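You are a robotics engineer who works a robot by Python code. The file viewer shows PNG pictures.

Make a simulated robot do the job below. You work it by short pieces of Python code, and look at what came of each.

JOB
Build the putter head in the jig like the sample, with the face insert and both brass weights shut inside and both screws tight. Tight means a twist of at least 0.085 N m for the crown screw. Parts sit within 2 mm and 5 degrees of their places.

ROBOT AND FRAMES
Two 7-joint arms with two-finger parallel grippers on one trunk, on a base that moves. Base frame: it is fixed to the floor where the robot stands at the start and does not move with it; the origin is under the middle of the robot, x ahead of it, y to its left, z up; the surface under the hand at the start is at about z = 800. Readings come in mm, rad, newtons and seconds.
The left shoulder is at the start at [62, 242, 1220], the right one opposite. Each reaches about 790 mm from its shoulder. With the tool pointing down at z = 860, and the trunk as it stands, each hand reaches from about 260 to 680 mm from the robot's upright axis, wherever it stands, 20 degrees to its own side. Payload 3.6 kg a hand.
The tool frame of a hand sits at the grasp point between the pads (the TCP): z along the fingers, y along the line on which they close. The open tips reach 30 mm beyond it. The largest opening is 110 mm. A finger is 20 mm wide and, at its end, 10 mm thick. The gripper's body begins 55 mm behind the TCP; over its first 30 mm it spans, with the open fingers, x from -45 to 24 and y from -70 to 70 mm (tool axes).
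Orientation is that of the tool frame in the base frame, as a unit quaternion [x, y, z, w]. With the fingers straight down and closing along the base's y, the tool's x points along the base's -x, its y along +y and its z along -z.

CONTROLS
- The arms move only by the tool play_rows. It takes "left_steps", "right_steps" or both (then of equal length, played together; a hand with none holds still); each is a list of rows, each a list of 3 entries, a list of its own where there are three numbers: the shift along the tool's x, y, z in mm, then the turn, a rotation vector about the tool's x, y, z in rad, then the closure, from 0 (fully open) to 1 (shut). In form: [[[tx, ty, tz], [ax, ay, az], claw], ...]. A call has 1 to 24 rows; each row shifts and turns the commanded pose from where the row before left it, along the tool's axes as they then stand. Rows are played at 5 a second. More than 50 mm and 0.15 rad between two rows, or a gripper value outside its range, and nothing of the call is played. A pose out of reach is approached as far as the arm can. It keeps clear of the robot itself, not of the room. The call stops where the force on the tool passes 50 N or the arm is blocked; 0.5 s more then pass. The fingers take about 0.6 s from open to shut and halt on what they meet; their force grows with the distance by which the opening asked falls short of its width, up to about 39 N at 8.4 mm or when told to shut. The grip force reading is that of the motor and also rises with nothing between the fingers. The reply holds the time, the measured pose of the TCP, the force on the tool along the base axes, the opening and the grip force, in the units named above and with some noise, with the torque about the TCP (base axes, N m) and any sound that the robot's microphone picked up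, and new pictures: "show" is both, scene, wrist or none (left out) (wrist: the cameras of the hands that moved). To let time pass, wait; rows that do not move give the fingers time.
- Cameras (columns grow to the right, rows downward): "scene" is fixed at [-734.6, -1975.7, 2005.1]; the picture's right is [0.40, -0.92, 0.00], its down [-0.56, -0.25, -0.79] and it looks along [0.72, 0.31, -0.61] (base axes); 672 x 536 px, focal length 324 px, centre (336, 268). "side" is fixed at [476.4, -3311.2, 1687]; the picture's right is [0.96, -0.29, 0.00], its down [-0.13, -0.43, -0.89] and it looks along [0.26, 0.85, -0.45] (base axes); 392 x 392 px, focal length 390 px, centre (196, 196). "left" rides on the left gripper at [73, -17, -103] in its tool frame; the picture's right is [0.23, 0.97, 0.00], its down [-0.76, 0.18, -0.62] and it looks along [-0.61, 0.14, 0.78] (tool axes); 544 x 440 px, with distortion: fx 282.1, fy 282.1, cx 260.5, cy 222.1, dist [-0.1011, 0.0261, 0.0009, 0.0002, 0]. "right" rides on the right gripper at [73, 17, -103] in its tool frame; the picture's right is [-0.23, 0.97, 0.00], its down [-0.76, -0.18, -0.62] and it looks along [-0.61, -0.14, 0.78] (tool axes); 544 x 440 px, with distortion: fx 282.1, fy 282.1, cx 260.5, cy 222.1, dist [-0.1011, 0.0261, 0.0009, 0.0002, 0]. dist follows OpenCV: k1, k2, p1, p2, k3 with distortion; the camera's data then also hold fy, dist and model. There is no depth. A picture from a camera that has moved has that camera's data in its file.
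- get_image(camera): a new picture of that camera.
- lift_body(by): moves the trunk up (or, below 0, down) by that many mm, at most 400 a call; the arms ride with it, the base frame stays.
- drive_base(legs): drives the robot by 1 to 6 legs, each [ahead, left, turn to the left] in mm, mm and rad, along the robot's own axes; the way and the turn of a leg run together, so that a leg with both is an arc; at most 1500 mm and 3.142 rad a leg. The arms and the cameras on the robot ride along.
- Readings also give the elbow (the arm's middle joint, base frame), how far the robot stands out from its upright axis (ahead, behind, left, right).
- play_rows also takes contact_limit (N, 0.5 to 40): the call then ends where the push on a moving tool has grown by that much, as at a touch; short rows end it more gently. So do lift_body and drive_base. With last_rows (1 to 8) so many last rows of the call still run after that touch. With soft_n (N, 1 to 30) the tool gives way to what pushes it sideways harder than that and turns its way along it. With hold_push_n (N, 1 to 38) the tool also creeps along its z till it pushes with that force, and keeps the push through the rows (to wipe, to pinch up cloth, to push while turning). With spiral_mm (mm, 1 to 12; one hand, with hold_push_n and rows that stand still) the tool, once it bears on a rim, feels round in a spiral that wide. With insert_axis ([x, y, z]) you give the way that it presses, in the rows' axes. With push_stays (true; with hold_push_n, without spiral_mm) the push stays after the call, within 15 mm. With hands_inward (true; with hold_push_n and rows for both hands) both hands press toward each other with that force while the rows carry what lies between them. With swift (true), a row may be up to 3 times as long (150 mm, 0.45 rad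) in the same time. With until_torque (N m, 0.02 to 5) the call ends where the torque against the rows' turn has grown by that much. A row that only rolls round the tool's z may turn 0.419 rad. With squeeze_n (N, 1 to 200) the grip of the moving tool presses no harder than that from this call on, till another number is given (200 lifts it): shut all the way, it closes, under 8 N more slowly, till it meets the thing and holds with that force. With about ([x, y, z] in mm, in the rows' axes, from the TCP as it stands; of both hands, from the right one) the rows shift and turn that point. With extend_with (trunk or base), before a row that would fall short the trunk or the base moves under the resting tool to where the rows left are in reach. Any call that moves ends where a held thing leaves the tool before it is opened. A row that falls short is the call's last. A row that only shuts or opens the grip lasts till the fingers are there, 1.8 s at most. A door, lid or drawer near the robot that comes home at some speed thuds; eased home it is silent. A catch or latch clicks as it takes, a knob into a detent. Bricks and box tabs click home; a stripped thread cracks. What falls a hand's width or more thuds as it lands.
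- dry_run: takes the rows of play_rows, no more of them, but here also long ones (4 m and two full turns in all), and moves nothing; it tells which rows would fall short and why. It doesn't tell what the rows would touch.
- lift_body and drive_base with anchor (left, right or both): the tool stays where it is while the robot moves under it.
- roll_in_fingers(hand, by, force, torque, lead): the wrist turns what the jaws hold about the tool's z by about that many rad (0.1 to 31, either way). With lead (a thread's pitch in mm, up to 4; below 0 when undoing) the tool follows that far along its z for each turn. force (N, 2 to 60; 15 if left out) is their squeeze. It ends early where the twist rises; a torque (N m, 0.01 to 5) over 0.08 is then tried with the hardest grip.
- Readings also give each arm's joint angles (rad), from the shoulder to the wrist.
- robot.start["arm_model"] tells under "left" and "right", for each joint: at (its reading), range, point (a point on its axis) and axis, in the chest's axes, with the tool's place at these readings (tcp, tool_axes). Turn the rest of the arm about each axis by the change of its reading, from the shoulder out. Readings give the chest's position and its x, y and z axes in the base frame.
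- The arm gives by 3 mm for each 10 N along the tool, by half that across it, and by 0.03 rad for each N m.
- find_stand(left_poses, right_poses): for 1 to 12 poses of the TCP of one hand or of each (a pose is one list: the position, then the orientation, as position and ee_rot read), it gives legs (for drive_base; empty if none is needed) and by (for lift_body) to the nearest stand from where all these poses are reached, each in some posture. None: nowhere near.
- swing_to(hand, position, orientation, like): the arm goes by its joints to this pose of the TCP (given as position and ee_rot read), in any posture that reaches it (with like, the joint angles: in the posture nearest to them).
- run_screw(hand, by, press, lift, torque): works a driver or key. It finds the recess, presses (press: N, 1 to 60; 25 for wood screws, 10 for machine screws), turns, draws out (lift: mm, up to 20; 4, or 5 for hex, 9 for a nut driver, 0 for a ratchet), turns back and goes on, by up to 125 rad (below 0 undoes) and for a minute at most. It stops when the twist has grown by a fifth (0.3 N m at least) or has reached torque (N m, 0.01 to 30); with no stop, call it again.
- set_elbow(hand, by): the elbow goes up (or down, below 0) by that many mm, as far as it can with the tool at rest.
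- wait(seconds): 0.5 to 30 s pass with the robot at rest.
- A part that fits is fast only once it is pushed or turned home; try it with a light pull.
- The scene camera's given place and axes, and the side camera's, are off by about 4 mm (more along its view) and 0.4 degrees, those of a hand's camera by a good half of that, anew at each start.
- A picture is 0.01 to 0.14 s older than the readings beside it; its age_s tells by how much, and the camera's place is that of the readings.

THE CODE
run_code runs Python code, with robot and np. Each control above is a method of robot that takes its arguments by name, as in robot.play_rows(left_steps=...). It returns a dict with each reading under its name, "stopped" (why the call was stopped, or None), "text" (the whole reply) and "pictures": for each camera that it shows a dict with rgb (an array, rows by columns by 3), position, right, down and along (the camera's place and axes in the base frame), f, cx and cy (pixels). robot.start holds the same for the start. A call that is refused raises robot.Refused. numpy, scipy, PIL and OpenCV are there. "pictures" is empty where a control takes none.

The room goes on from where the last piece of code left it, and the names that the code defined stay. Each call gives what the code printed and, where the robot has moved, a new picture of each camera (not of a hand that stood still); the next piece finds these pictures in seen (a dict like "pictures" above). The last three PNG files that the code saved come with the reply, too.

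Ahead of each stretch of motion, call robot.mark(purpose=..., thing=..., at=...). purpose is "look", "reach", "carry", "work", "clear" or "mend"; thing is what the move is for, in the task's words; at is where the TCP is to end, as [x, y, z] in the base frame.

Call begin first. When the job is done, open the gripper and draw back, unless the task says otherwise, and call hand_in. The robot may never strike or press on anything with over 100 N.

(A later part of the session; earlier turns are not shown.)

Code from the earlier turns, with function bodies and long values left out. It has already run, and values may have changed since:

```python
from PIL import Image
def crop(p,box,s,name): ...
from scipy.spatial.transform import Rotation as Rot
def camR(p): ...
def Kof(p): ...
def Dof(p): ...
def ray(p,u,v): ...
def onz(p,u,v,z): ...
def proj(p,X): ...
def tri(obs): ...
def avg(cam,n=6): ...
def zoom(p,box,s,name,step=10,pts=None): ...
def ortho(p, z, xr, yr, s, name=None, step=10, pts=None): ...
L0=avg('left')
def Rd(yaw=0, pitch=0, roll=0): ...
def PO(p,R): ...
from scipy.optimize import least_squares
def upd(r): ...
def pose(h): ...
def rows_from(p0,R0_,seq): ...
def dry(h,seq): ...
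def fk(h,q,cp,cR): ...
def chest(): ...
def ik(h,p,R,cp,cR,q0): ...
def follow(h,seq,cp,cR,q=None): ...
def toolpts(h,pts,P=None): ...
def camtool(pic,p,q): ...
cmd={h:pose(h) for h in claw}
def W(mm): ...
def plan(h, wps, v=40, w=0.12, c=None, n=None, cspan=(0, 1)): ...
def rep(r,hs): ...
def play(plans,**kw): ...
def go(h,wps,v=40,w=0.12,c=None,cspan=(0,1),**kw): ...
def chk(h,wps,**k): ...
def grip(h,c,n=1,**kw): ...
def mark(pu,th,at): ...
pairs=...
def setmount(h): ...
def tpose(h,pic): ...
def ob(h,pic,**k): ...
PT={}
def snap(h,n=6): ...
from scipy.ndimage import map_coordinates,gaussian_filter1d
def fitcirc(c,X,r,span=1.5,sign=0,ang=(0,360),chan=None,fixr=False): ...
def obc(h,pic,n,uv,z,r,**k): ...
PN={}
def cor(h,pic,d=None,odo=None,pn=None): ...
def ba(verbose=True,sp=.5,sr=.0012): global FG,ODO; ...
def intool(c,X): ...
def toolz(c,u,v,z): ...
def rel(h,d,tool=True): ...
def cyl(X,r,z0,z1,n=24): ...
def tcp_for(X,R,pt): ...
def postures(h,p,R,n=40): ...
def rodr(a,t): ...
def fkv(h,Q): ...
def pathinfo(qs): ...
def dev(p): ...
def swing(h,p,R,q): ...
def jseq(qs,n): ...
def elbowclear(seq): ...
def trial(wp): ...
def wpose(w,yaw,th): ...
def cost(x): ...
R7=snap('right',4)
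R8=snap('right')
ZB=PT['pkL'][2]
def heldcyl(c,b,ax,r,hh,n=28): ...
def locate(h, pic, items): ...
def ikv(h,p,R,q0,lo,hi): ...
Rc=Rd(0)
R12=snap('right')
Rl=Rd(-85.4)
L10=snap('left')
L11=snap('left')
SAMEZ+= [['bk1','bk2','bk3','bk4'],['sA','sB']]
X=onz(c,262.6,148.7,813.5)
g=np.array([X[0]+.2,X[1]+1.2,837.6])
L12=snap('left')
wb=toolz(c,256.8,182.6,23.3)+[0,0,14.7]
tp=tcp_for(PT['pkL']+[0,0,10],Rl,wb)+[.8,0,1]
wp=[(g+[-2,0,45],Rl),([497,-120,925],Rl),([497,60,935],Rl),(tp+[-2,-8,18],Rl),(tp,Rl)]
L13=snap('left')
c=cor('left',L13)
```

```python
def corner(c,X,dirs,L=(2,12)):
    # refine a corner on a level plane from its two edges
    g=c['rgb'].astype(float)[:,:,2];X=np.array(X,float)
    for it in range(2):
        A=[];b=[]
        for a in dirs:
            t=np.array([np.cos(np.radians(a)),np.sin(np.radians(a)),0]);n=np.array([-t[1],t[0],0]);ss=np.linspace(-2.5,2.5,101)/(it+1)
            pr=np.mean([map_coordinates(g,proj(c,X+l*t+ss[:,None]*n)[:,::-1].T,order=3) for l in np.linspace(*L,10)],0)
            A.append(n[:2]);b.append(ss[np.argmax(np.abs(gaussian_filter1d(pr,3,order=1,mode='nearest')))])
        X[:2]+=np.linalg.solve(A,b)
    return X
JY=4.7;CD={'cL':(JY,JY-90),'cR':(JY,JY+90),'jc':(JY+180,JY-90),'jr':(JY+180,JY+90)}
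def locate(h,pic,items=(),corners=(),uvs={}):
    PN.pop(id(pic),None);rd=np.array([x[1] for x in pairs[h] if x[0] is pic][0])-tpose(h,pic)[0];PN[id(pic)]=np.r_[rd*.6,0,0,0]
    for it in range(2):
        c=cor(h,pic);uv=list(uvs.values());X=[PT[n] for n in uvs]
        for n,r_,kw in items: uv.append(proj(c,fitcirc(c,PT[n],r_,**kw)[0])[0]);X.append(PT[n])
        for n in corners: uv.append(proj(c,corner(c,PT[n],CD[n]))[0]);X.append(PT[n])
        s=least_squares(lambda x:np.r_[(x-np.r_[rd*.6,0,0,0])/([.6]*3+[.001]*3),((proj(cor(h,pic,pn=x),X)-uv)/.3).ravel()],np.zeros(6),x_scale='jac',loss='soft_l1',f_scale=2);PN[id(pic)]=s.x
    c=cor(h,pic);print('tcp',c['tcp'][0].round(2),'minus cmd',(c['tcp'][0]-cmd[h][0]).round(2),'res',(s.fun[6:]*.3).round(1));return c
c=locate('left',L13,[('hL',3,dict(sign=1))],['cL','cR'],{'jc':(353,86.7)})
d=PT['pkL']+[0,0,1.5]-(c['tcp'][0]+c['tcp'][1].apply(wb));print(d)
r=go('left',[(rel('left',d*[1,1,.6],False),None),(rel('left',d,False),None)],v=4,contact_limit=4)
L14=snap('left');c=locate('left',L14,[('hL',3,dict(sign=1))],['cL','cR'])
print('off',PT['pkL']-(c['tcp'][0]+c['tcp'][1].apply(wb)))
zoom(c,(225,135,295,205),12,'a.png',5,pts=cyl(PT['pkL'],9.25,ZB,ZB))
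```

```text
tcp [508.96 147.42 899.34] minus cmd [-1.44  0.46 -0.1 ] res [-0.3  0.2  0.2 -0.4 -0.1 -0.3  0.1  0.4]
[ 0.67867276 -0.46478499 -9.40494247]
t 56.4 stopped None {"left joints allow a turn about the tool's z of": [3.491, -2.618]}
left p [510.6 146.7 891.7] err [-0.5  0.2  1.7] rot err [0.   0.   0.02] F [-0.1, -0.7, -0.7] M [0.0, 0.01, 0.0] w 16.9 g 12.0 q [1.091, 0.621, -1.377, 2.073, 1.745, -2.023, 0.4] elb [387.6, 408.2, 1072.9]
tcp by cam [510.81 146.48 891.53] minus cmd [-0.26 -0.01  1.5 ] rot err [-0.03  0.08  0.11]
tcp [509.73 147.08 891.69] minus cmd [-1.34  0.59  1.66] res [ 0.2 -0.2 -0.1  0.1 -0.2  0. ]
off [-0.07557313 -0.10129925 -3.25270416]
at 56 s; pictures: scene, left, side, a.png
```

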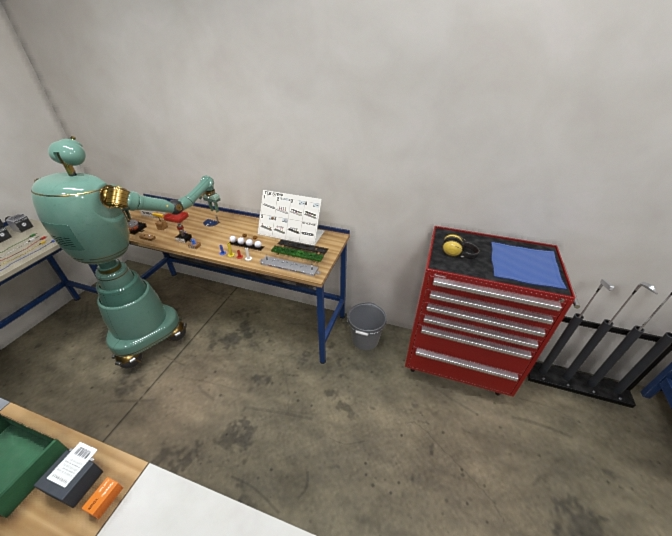

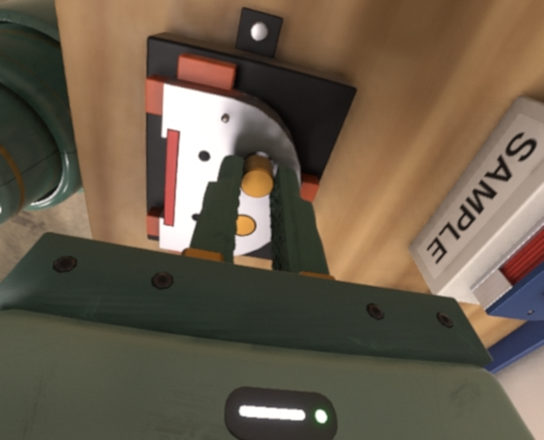

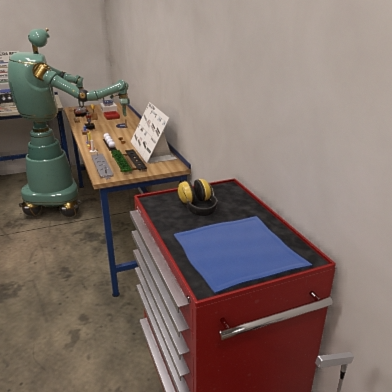

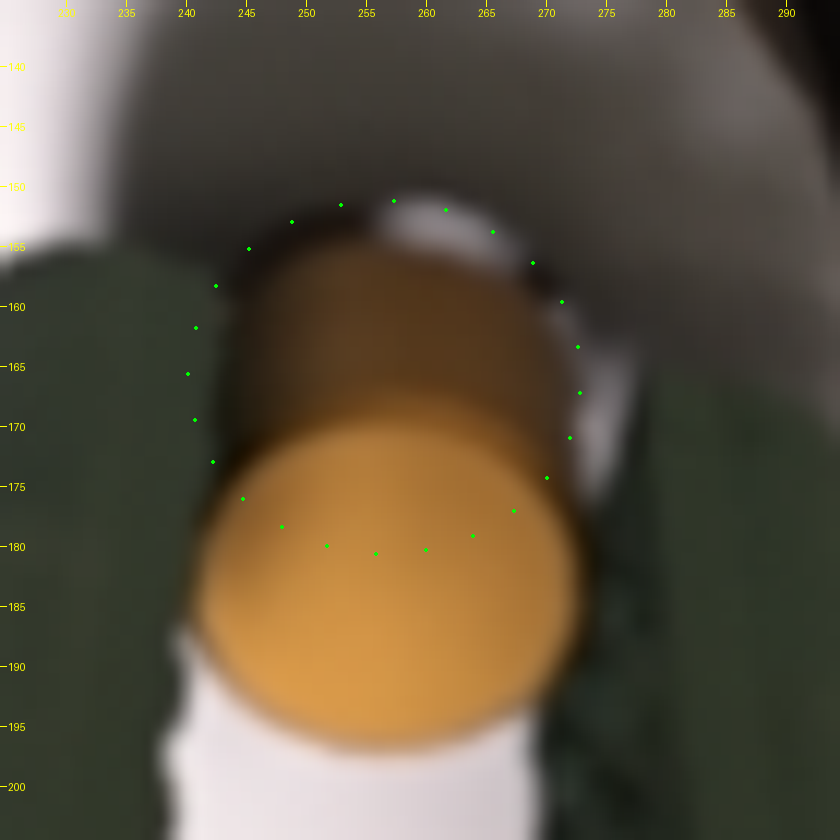

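```python
r=go('left',[(rel('left',[0,0,-9.6],False),None)],v=2.5,contact_limit=3)
L15=snap('left');c=locate('left',L15,[('hL',3,dict(sign=1))],['cL','cR'])
off=PT['pkL']-(c['tcp'][0]+c['tcp'][1].apply(wb));print('off',off)
zoom(c,(225,135,295,205),10,'a.png',5,pts=cyl(PT['pkL'],9.25,ZB,ZB))
same=np.abs(L15['rgb'][188:204,246:268].astype(float).mean(2)/L15['rgb'][199:204,246:268].mean()-L14['rgb'][188:204,246:268].astype(float).mean(2)/L14['rgb'][199:204,246:268].mean()).mean();print(same)
if not r['stopped'] and off[2]>4 and abs(r['left_wrist_force'][2])<2.5:
    mark('clear','brass weight',cmd['left'][0])
    r=grip('left',W(28));L16=snap('left');zoom(L16,(225,135,295,245),8,'b.png',5)
```

```text
t 57.9 stopped None {"left joints allow a turn about the tool's z of": [3.491, -2.618]}
left p [510.3 146.7 880.3] err [-0.8  0.2 -0.1] rot err [0.   0.   0.02] F [-0.1, 0.7, 0.8] M [0.01, 0.01, -0.02] w 16.9 g 12.6 q [1.066, 0.618, -1.379, 2.056, 1.71, -2.005, 0.377] elb [384.0, 404.6, 1069.2]
tcp by cam [509.71 144.59 880.71] minus cmd [-1.37 -1.9   0.28] rot err [-0.07  0.    0.07]
tcp [509.55 146.51 880.45] minus cmd [-1.53  0.02  0.02] res [ 0.3  0.2 -0.4 -0.1  0.1 -0.2]
off [0.05076258 0.4794216  7.98046706]
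0.008425002262228459
t 59.0 stopped None {'left_mean force': [-0.06, -0.16, 0.77], 'right_mean force': [0.0, 0.01, 0.08], "left joints allow a turn about the tool's z of": [3.491, -2.618]}
left p [510.1 147.  880.3] err [-1.   0.5 -0.1] rot err [0.   0.   0.02] F [-0.3, -0.3, 0.9] M [-0.03, -0.03, 0.0] w 27.8 g 0.1 q [1.066, 0.62, -1.379, 2.058, 1.709, -2.004, 0.375] elb [380.1, 402.5, 1070.4]
tcp by cam [509.53 144.86 880.74] minus cmd [-1.55 -1.63  0.31] rot err [-0.09 -0.02  0.05]
at 59 s; pictures: scene, left, side, a.png, b.png
```

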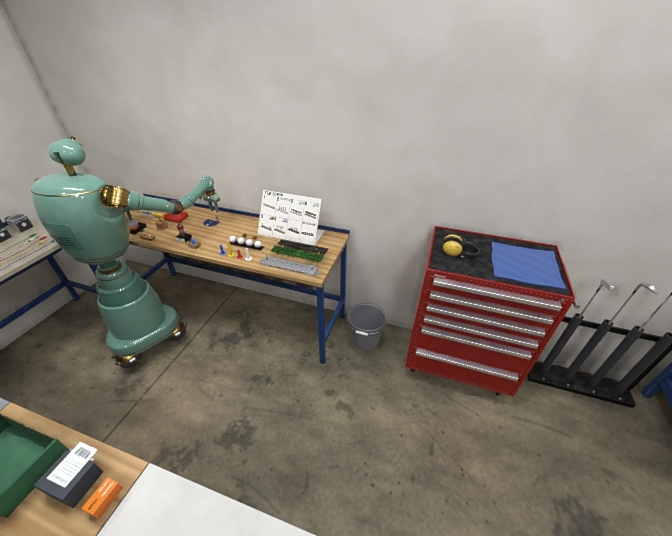

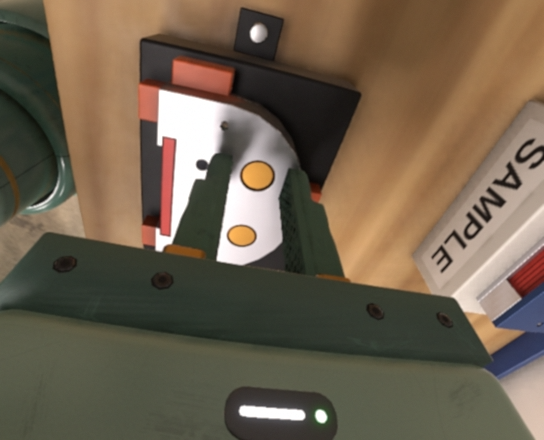

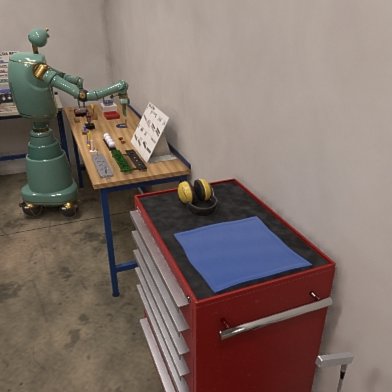

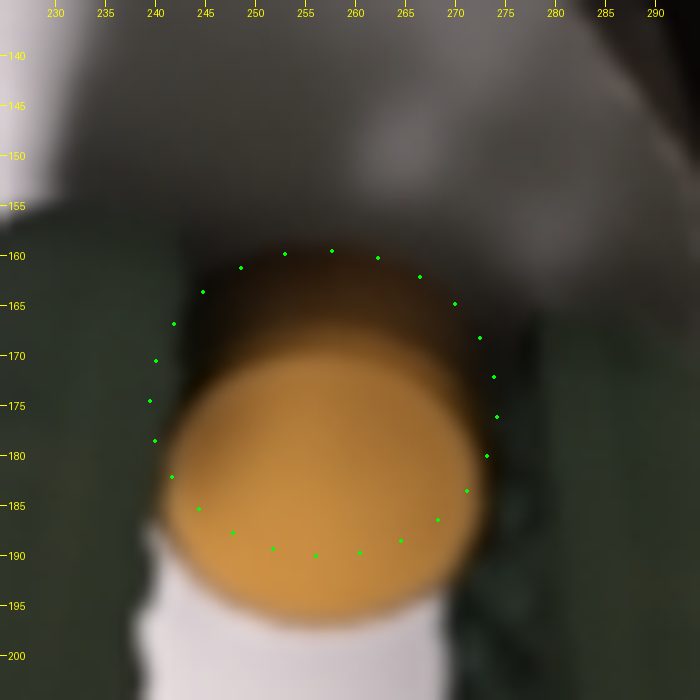

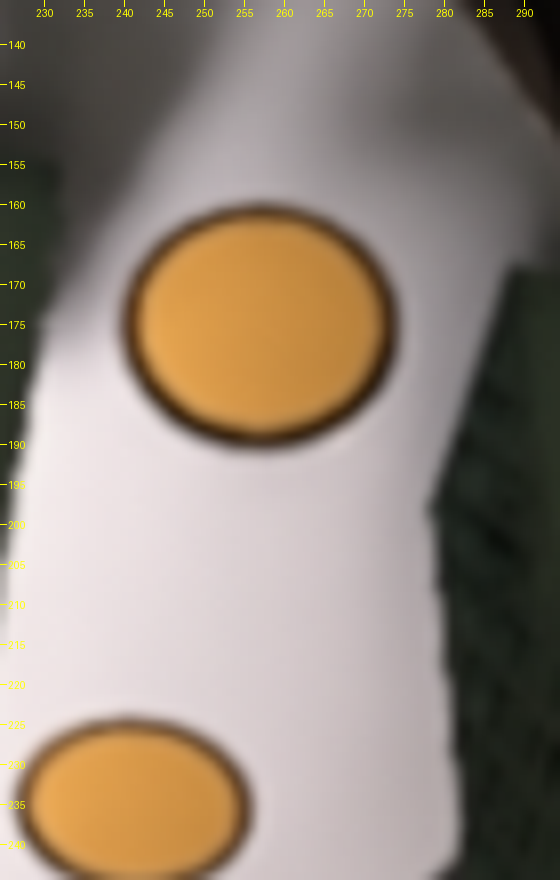

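```python
zoom(cor('right',R12),(235,85,300,170),10,'a.png',5,pts=cyl(PT['ht'],6.3,804.3,860.5))
wl=[(rel('left',[0,0,35],False),None),([480,360,955],Rd(-85,32))]
chk('left',wl)
mark('clear','brass weight',wl[-1][0])
r=go('left',wl,c=W(70),cspan=(.2,1))
g=np.array([812.9,-366.6,846.]);chk('right',[(g+[0,0,50],Rc),(g,Rc)])
mark('reach','crown',g)
r=go('right',[(g+[0,0,50],Rc),(g,Rc)],v=22,c=W(26))
R13=snap('right');zoom(cor('right',R13),(220,40,480,240),5,'b.png',10,pts=cyl(PT['ht'],6.3,804.3,860.5))
```

```text
left 10 every row is in reach
t 61.7 stopped None {"left joints allow a turn about the tool's z of": [2.967, -3.84]}
left p [479.8 360.9 955.9] err [-0.2  0.9  0.9] rot err [ 0.11 -0.1  -0.08] F [-0.2, 0.0, -0.6] M [0.03, 0.0, -0.02] w 71.2 g 0.1 q [0.7, 1.408, -0.822, 1.936, 2.314, -1.438, -0.899] elb [194.3, 526.5, 1172.7]
right 4 every row is in reach
t 63.3 stopped None {"right joints allow a turn about the tool's z of": [0.873, -5.411]}
right p [ 811.2 -368.1  845.4] err [-1.7 -1.5 -0.6] rot err [-0.23  0.23  0.  ] F [0.2, 0.0, 0.9] M [-0.04, -0.01, -0.01] w 27.2 g 0.0 q [0.977, 0.281, 0.223, 0.737, 2.489, 1.995, 2.295] elb [528.8, -314.7, 1049.1]
tcp by cam [ 812.04 -367.49  845.56] minus cmd [-0.86 -0.89 -0.44] rot err [-0.14  0.1   0.04]
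at 63 s; pictures: scene, right, left, side, a.png, b.png
```

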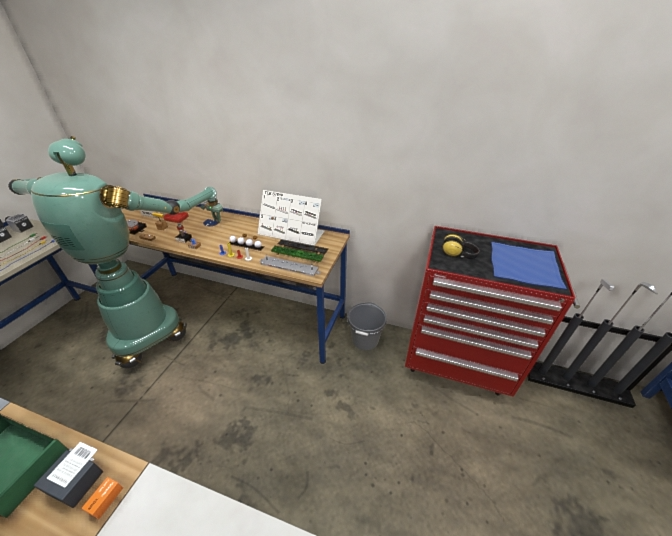

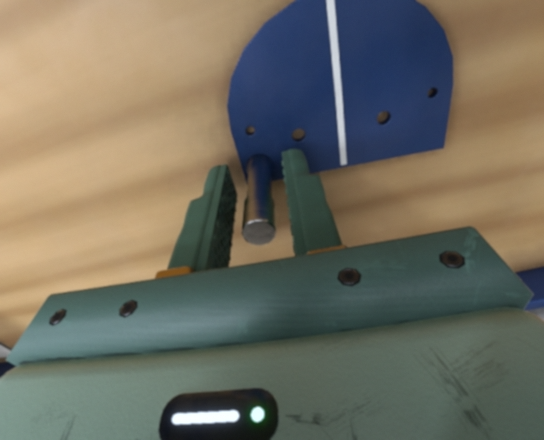

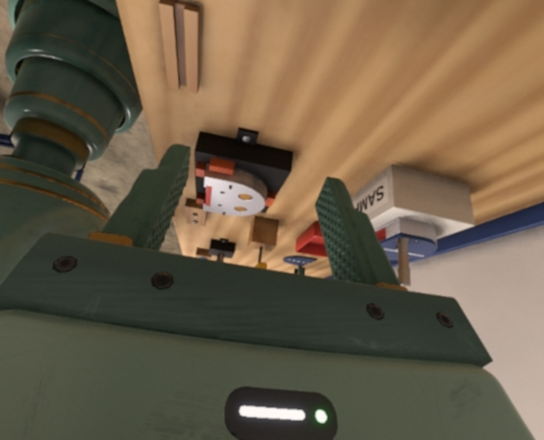

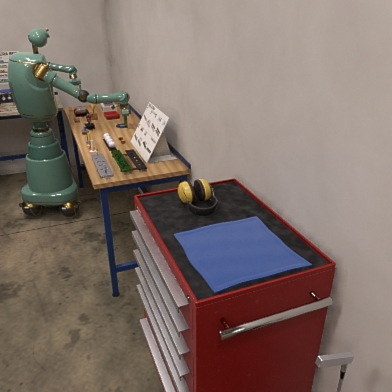

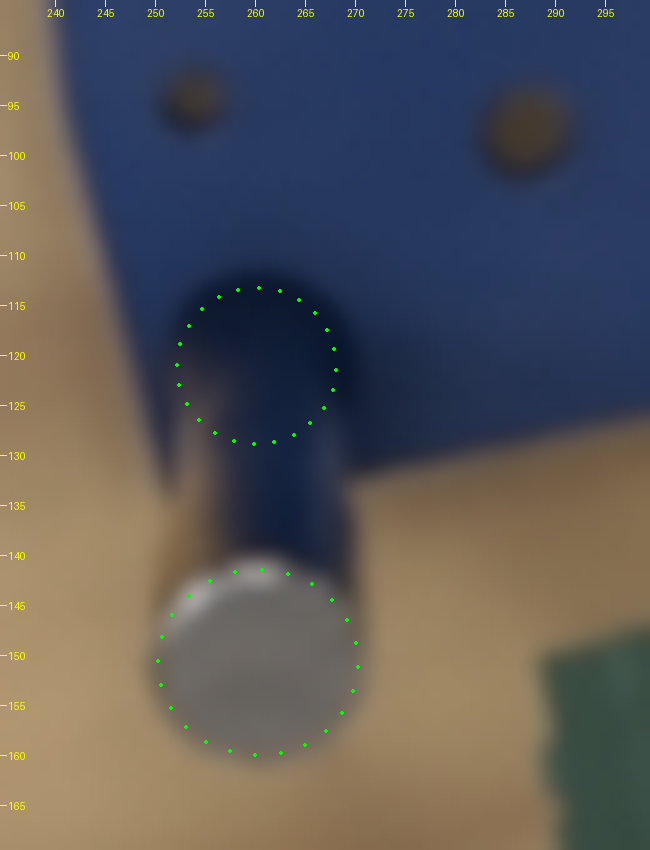

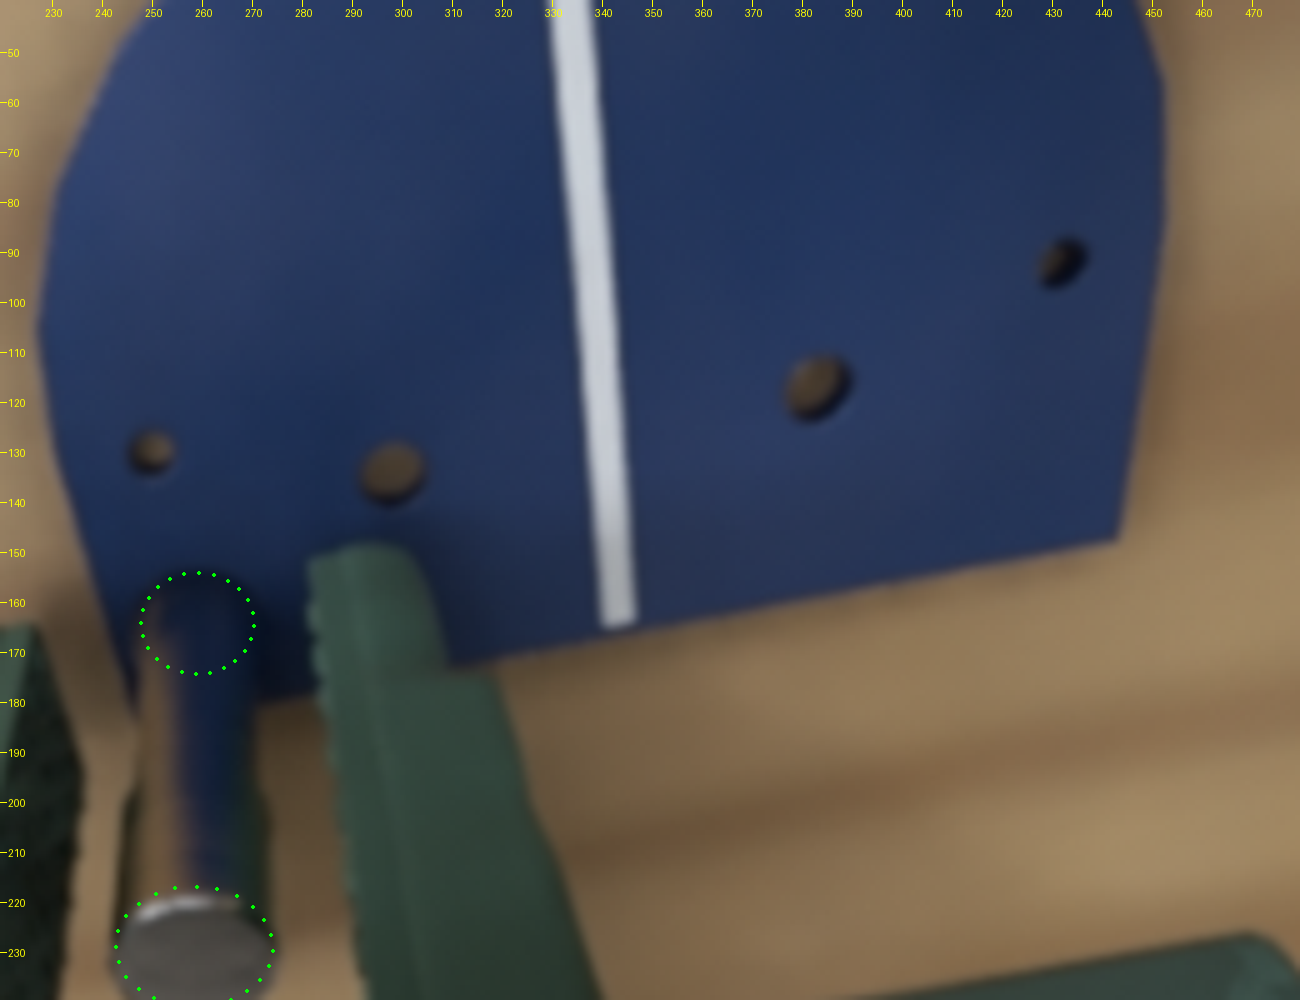

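```python
BR=(-1,0,1.)
for n,uv,rr in [('cpA',(249.7,130),2.4),('csA',(298,134.3),3.3),('csB',(383,117),3.3),('cpB',(432,92),2.4)]: obc('right',R13,n,uv,804.3,rr,chan=BR,sign=1,span=1.2)
ob('right',R13,ccB=(443,147.8),st=(343.5,164.6),ht=(258.5,231.2))
ba(['ht','cpA','cpB','csA','csB','ccB','pkL','pkR','hL','hR'],sp=.8);ZB=PT['pkL'][2];ZC=PT['csA'][2]
r=grip('right',1,squeeze_n=200)
R14=snap('right');c=cor('right',R13);c=dict(c,rgb=R14['rgb'])
CH={}
for n,rr in [('cpA',2.4),('csA',3.3),('csB',3.3),('cpB',2.4)]:
    X,r_,e=fitcirc(c,PT[n],rr,chan=BR,sign=1,span=1.5);CH[n]=intool(c,X);print(n,(X-PT[n]).round(2),CH[n].round(2),round(r_,2),round(e,2))
```

```text
cpA [249.89 129.99] [ 792.12 -367.25  804.3 ] 2.11 0.08
csA [298.04 134.07] [ 799.92 -343.23  804.3 ] 3.21 0.08
csB [382.79 117.  ] [ 800.03 -299.14  804.3 ] 3.17 0.16
cpB [431.95  92.25] [ 792.19 -274.74  804.3 ] 2.23 0.08
L [-0.19  1.75  0.39] [-0.04 -0.03 -0.25] R [-2.42  0.21  0.96] [-0.1  -0.22  0.07] fing [-0.4   0.55 -0.31] odo [-1.0402e+00  1.5244e+00 -9.0000e-04] cost 96.7 182 sd [0.38 0.32 0.7 ] [0.41 0.31 0.7 ]
{'L0': [-0.1, 0.2, 1.1], 'L1': [-0.1, -0.3, 0.1], 'L4': [0.3, -0.8, 0.6], 'L5': [-0.4, -0.5, 0.3], 'R8': [-0.8, 0.3, -0.8], 'R7': [-0.2, -0.5, -0.5], 'L8': [0.1, -0.3, 0.1], 'L2': [-0.2, 0.4, -0.2], 'L3': [0.6, 0.0, 0.0], 'R1': [0.5, 0.1, 0.2], 'R2': [-0.2, 1.2, 0.6], 'R12': [0.1, -0.4, 0.5], 'R13': [-0.3, 0.1, -0.4], 'R3': [-0.4, -0.7, -0.3], 'R4': [0.2, -0.2, -0.5], 'L10': [-0.4, 0.6, 0.1], 'L11': [1.2, 0.8, -0.8]}
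pkR [513.2 103.8 850.3] [0.4 0.4 0.8] [0.1, 0.2, 0.2, 0.1, 0.1, 0.2, 0.3]
pkL [509.6 147.5 850.4] [0.4 0.4 0.8] [0.2, 0.1, 0.1, 0.0, 0.1, 0.3]
hL [479.7 145.1 850.4] [0.3 0.4 0.8] [0.2, 0.2, 0.0, 0.2, 0.3, 0.0]
hR [483.3 101.3 850.4] [0.4 0.4 0.8] [0.3, 0.1, 0.1]
ht [ 812.5 -367.1  860.9] [0.7 0.5 1.2] [0.2, 0.1, 0.1, 0.0]
cpA [ 791.5 -367.1  804.6] [0.6 0.5 1.1] [0.4, 0.1, 0.1, 0.1]
csA [ 799.4 -343.2  804.6] [0.6 0.4 1.1] [0.1, 0.1, 0.3, 0.3]
csB [ 799.4 -299.3  804.6] [0.6 0.4 1.1] [0.2, 0.2, 0.2]
cpB [ 791.5 -275.3  804.7] [0.6 0.5 1.1] [0.1, 0.3, 0.2]
ccB [ 823.4 -265.2  804.6] [0.6 0.4 1.1] [0.4, 0.3, 0.2, 0.2, 0.3]
t 63.9 stopped None {'left_mean force': [0.03, 0.06, 0.48], 'right_mean force': [0.12, -0.05, -0.23], "right joints allow a turn about the tool's z of": [0.873, -5.411]}
right p [ 811.5 -368.   845.7] err [-1.4 -1.4 -0.3] rot err [-0.23  0.23  0.  ] F [0.1, -0.8, 0.7] M [0.03, -0.06, 0.01] w 12.6 g 39.2 q [0.979, 0.281, 0.223, 0.735, 2.487, 1.995, 2.295] elb [524.7, -310.9, 1047.2]
tcp by cam [ 812.43 -367.43  845.86] minus cmd [-0.47 -0.83 -0.14] rot err [-0.17  0.11  0.05]
cpA [-0.31 -0.22  0.  ] [20.48  0.21 40.5 ] 2.14 0.1
csA [-0.35 -0.33  0.  ] [12.56 24.02 40.42] 3.21 0.05
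csB [-0.32 -0.44  0.  ] [12.48 67.75 40.31] 3.11 0.11
cpB [-0.13 -0.44  0.  ] [20.24 91.79 40.23] 2.09 0.1
at 64 s; pictures: scene, right, side
```

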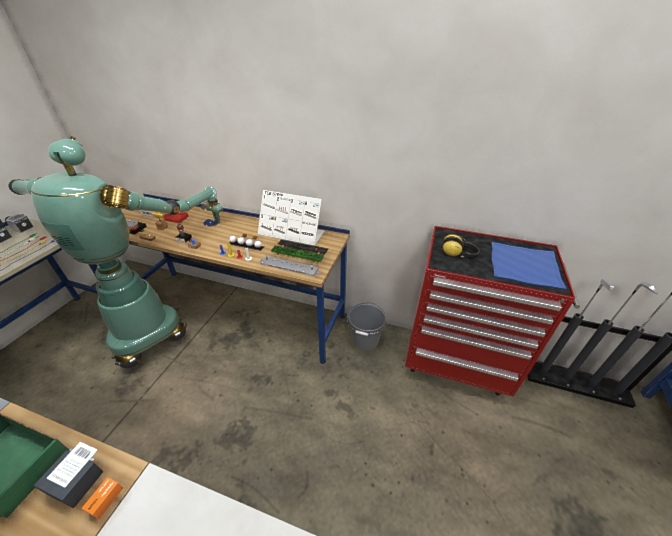

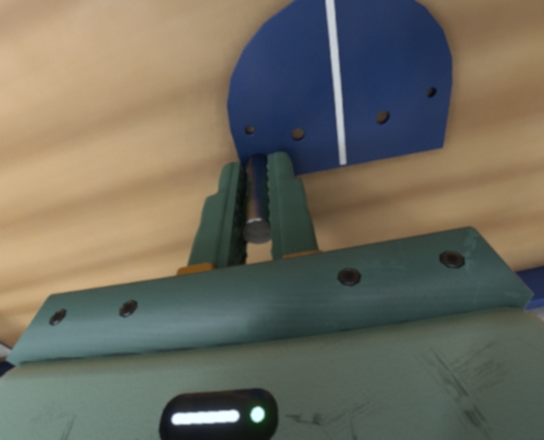

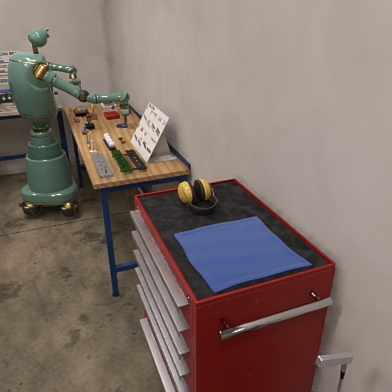

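```python
Rt=Rd(184.8);tc=tcp_for(PT['hL']+[0,0,4.6],Rt,CH['csA']);print(tc)
wp=[(g+[-3,3,50],Rd(3)),([785,-300,975],Rd(28)),([725,-170,1005],Rd(70)),([620,5,1005],Rd(130)),([500,135,985],Rd(176)),(tc+[2,-2,45],Rt),(tc+[0,0,20],Rt)]
chk('right',wp+[(tc-[0,0,3],Rt),(tc+[-5,5,-3],Rt)],v=32,w=.11);print(elbowclear(plan('right',wp)[1]))
```

```text
[465.20388451 167.97172102 895.45729105]
right 35 right hand would fall short: row 15, 16 (row 15: joint 5, 6 at its end (1 is at the shoulder); short by 32.0 mm and 0.157 rad; another posture of the arm reaches the last pose; with extend_with the robot looks for a place from which the rows are in reach)
(118, 987)
at 64 s; pictures: scene, side
```

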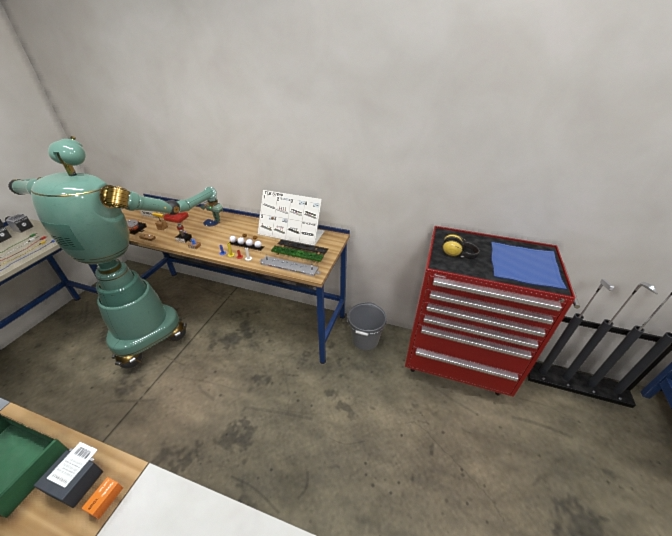

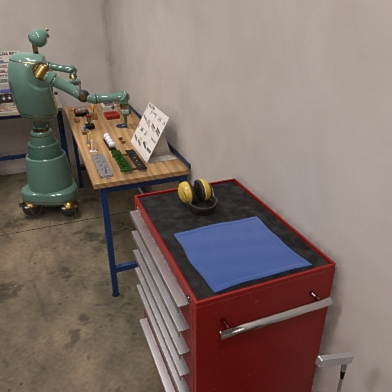

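```python
def lean(R,az,deg): return Rot.from_rotvec(np.radians(deg)*np.array([np.sin(np.radians(az)),-np.cos(np.radians(az)),0]))*R
wp=[(g+[-3,3,50],Rd(3)),([795,-295,965],lean(Rd(28),0,6)),([755,-160,995],lean(Rd(70),15,10)),([655,20,995],lean(Rd(130),40,12)),([530,130,965],lean(Rd(174),55,9)),(tc+[6,-2,42],lean(Rt,65,2)),(tc+[0,0,20],Rt)]
chk('right',wp+[(tc-[0,0,3],Rt),(tc+[-5,5,-3],Rt)],v=32,w=.11);seq=plan('right',wp,v=15,w=.05)[1];print(elbowclear(seq))
out_=np.array([[x,y,45] for x in np.linspace(-12,78,10) for y in np.linspace(-10,102,12)])
A=np.vstack([p+R.apply(out_) for p,R,_ in seq])
for n,(x0,x1,y0,y1) in dict(key=(570,625,-115,-10),sample=(665,800,70,240),shos=(675,725,175,230),tester=(515,580,-325,-260)).items():
    m=(A[:,0]>x0)&(A[:,0]<x1)&(A[:,1]>y0)&(A[:,1]<y1);print(n,A[m,2].min() if m.any() else None)
print('key top',tri([(cor('left',L10),375,198),(cor('right',R7),241,33)]))
```

```text
right 35 every row is in reach
(114, 984)
key 920.8716397193919
sample None
shos None
tester None
key top (array([588.7, -18.6, 914.4]), [0.4, 0.4])
at 64 s; pictures: scene, side
```

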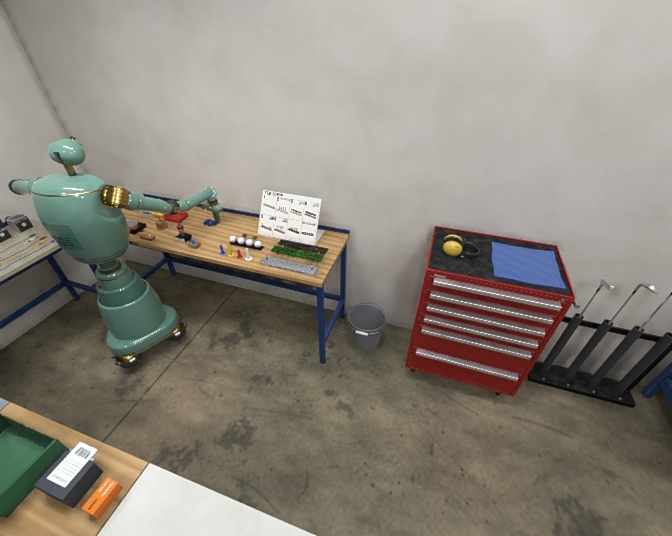

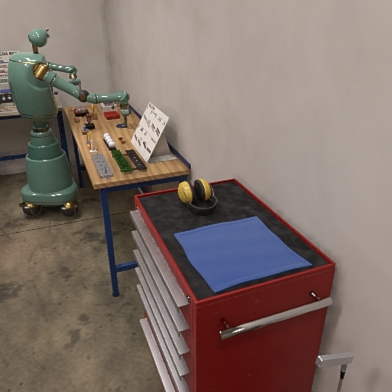

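```python
wp=[(g+[-3,3,50],Rd(3)),([800,-295,975],lean(Rd(28),0,7)),([775,-150,1020],lean(Rd(70),15,12)),([675,35,1025],lean(Rd(130),40,14)),([540,140,985],lean(Rd(174),55,11)),(tc+[6,-2,42],lean(Rt,65,2)),(tc+[0,0,20],Rt)]
chk('right',wp+[(tc-[0,0,3],Rt),(tc+[-5,5,-3],Rt)],v=32,w=.11);seq=plan('right',wp,v=15,w=.05)[1];print(elbowclear(seq))
A=np.vstack([p+R.apply(out_) for p,R,_ in seq])
for n,(x0,x1,y0,y1) in dict(key=(570,625,-115,-10),sample=(665,800,70,240),shos=(675,725,175,230),tester=(515,580,-325,-260)).items():
    m=(A[:,0]>x0)&(A[:,0]<x1)&(A[:,1]>y0)&(A[:,1]<y1);print(n,A[m,2].min() if m.any() else None)
```

```text
right 36 every row is in reach
(122, 987)
key 950.0214455280052
sample 964.9432586824726
shos None
tester None
at 64 s; pictures: scene, side
```

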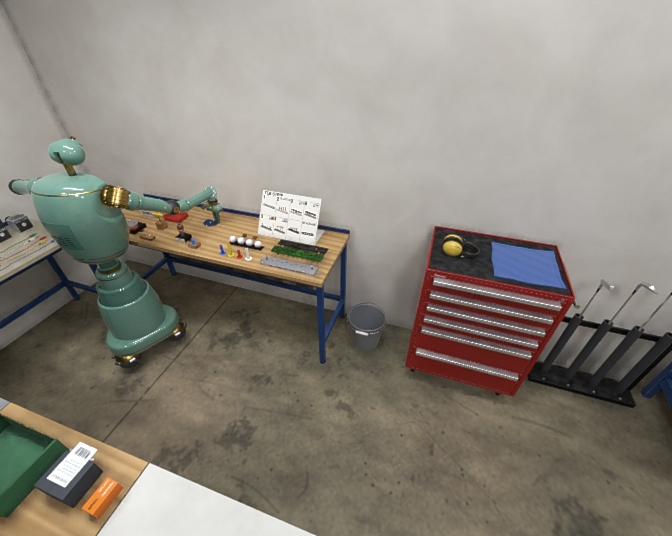

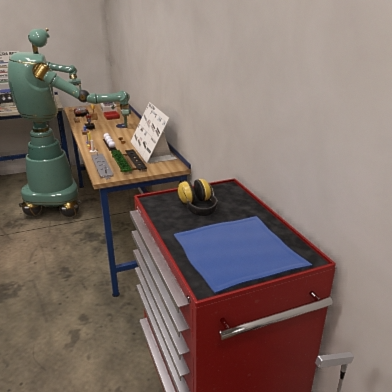

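```python
mark('carry','crown',tc)
rows,seq=plan('right',wp,v=32,w=.11)
k=len(rows)-24
r=play({'right':(rows[:k],seq[:k])})
def crownholes(pic,span=2):
    c=dict(cor('right',R13),rgb=pic['rgb']);o={}
    for n,rr in [('cpA',2.2),('csA',3.2),('csB',3.2),('cpB',2.2)]:
        X,r_,e=fitcirc(c,c['tcp'][0]+c['tcp'][1].apply(CH[n]),rr,chan=BR,sign=1,span=span);o[n]=intool(c,X);print(n,(o[n]-CH[n]).round(2),round(r_,2),round(e,2))
    return o
R15=snap('right',3);o=crownholes(R15)
if max(np.linalg.norm(o[n]-CH[n]) for n in o)<2 and not r['stopped']:
    r=play({'right':(rows[k:],seq[k:])})
    R16=snap('right');o=crownholes(R16);L17=avg('left')
    zoom(R16,(140,0,500,260),3.8,'a.png');zoom(L17,(185,150,295,260),9,'b.png')
```

```text
t 66.6 stopped None {"right joints allow a turn about the tool's z of": [1.571, -4.712]}
right p [ 785.8 -207.3 1009.8] err [-0.9 -0.9 -0.7] rot err [-0.08  0.17  0.08] F [0.7, -0.2, -1.1] M [-0.03, -0.02, 0.02] w 12.6 g 39.2 q [0.99, 0.365, -0.354, 1.47, 2.532, 2.716, 1.525] elb [528.0, -327.2, 1048.8]
tcp by cam [ 785.03 -207.93 1009.1 ] minus cmd [-1.67 -1.56 -1.41] rot err [-0.15  0.18  0.07]
cpA [0.25 0.07 0.  ] 2.21 0.13
csA [ 0.27 -0.12  0.  ] 3.23 0.2
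csB [ 0.35 -0.43  0.  ] 2.89 0.24
cpB [ 0.47 -0.66  0.  ] 1.76 0.16
t 72.3 stopped None {"right joints allow a turn about the tool's z of": [0.175, -3.491]}
right p [462.9 167.4 913.5] err [-2.3 -0.6 -2. ] rot err [-0.12  0.11 -0.1 ] F [-0.3, 0.0, -0.6] M [0.04, 0.01, 0.01] w 12.6 g 39.6 q [0.859, -0.316, -1.19, 1.466, 2.714, 2.59, 0.445] elb [448.3, -109.8, 1017.4]
tcp by cam [463.8  167.9  913.46] minus cmd [-1.41 -0.07 -1.99] rot err [-0.07  0.02 -0.23]
cpA [-0.22 -0.06 -0.  ] 2.27 0.12
csA [-0.42  0.02 -0.  ] 3.31 0.13
csB [-0.36  0.18 -0.  ] 3.29 0.12
cpB [ 0.48 -0.95  0.  ] 1.78 0.1
at 72 s; pictures: scene, right, side, a.png, b.png
```

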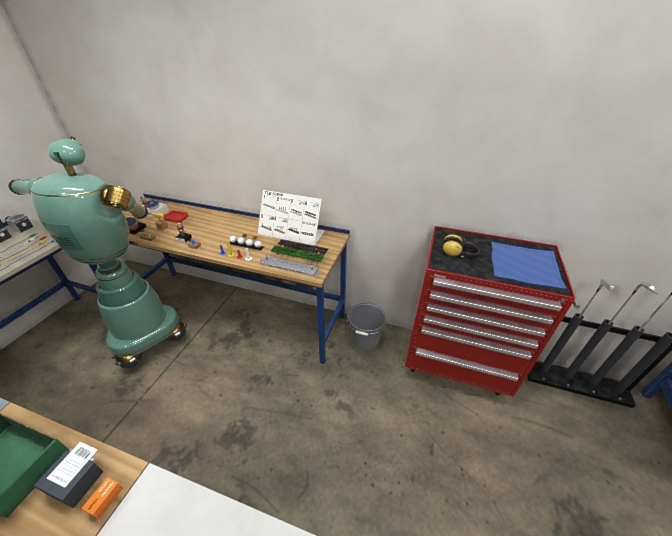

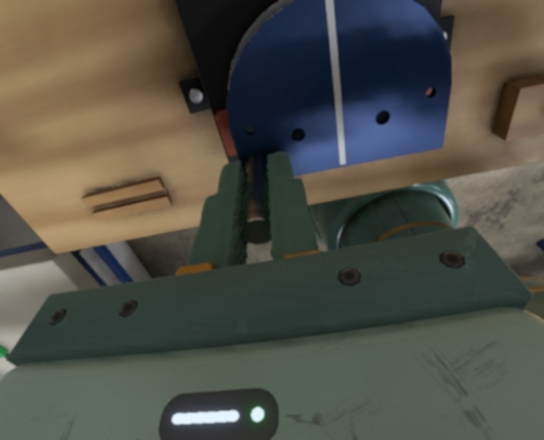

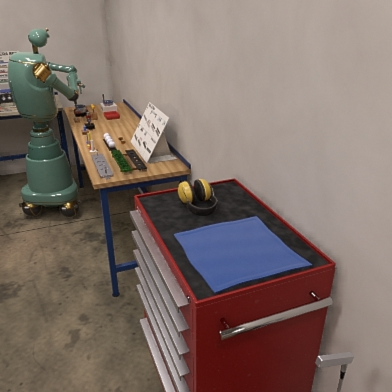

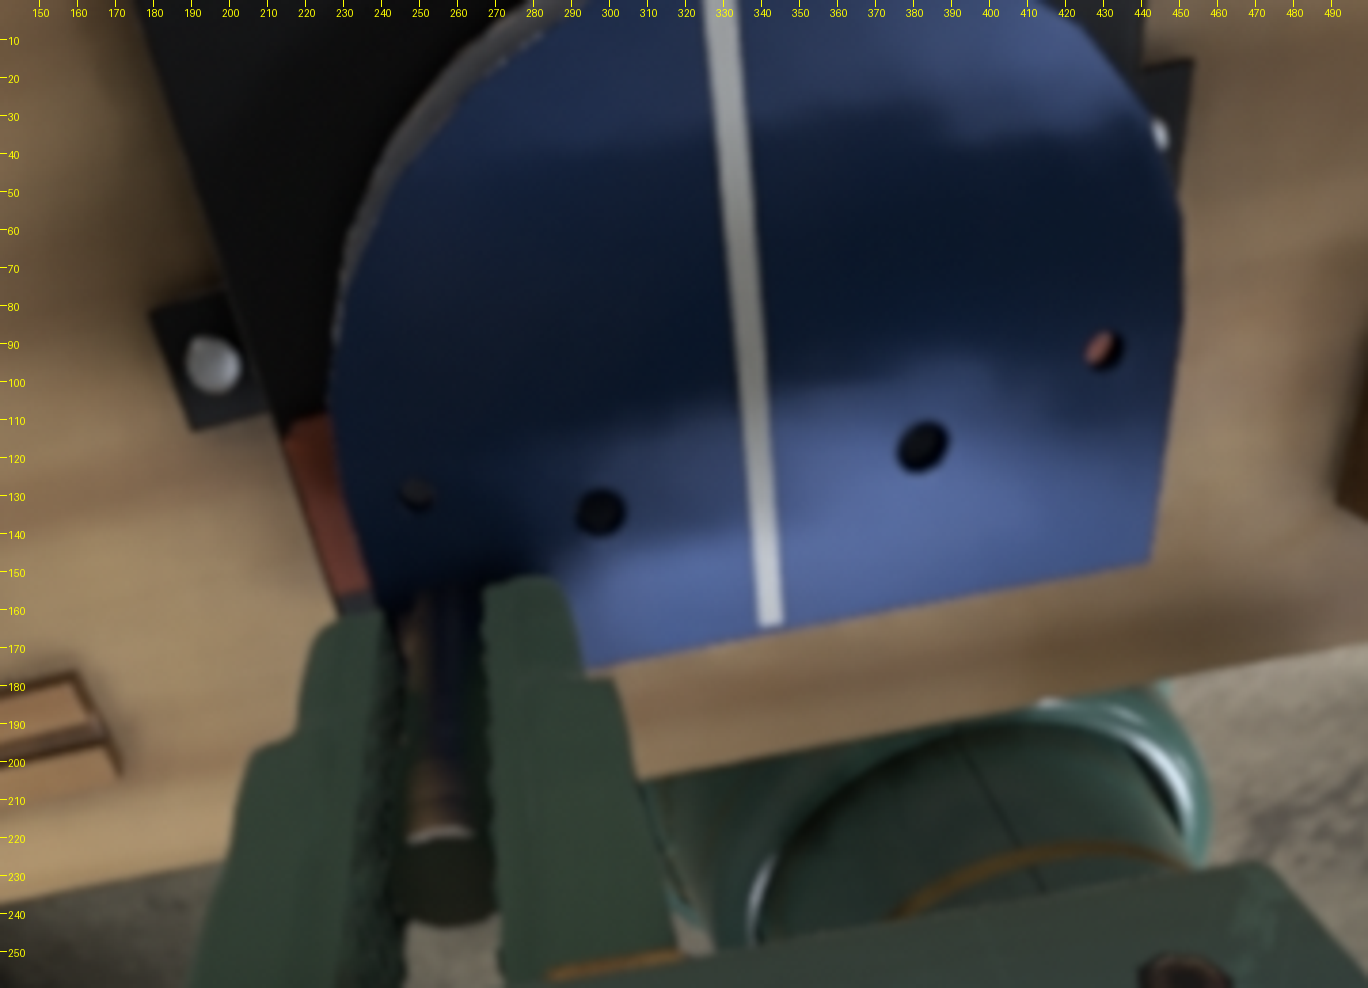

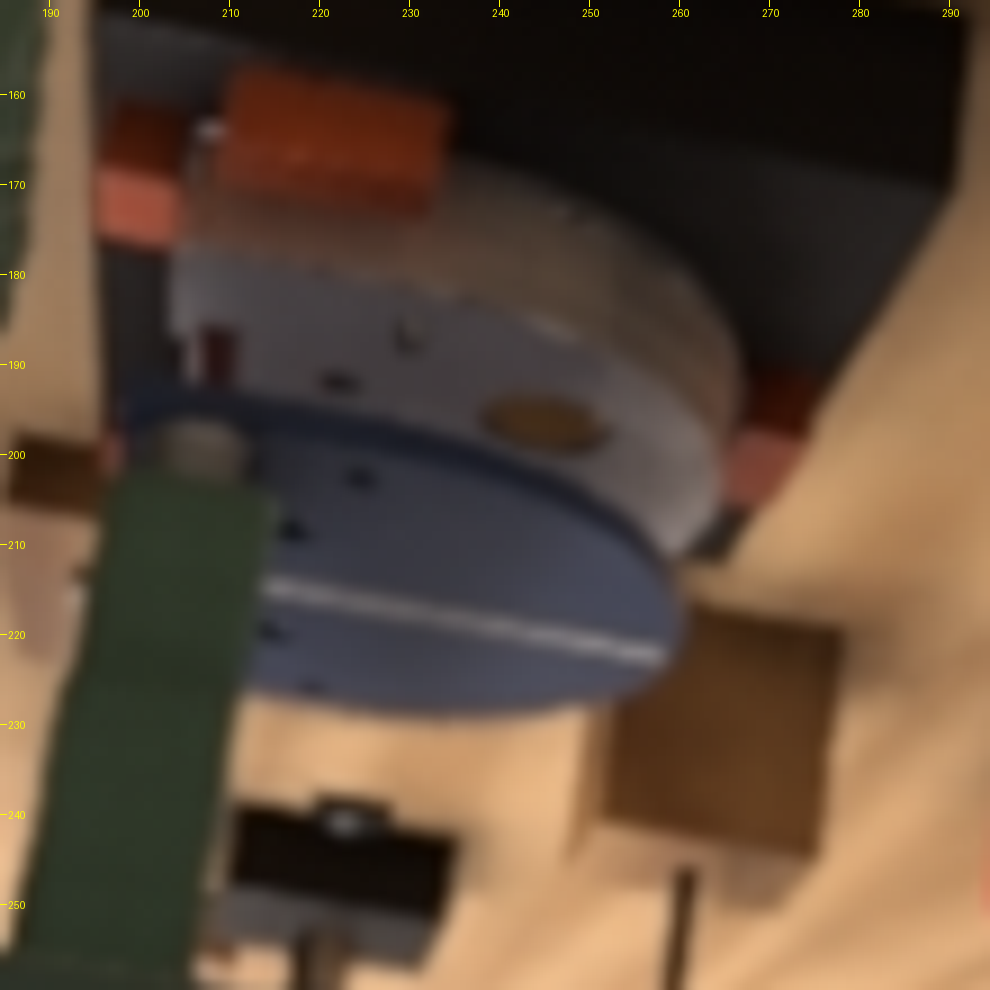

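```python
def tiles(lst,name,s=8,hw=16):
    ims=[]
    for p,u,v in lst:
        u=int(u);v=int(v);zoom(p,(u-hw,v-hw,u+hw,v+hw),s,'t.jpg',5);ims.append(np.array(Image.open('t.jpg')))
    while len(ims)%4: ims.append(ims[0]*0)
    Image.fromarray(np.vstack([np.hstack(ims[i:i+4]) for i in range(0,len(ims),4)])).save(name)
def br(p,g=.6): return dict(p,rgb=(255*(p['rgb']/255.)**g).astype(np.uint8))
tiles([(br(R16),180,83),(br(R16),192,110),(br(R16),450,18),(br(R8),156,16),(br(L13),246,16),(br(L13),280,20),(br(L15),244,16),(br(L15),282,19),(br(L0),268,138),(br(L0),140,122),(br(R16),196,95),(br(L13),260,32)],'a.png',10)
```

```text
at 72 s; pictures: a.png
```

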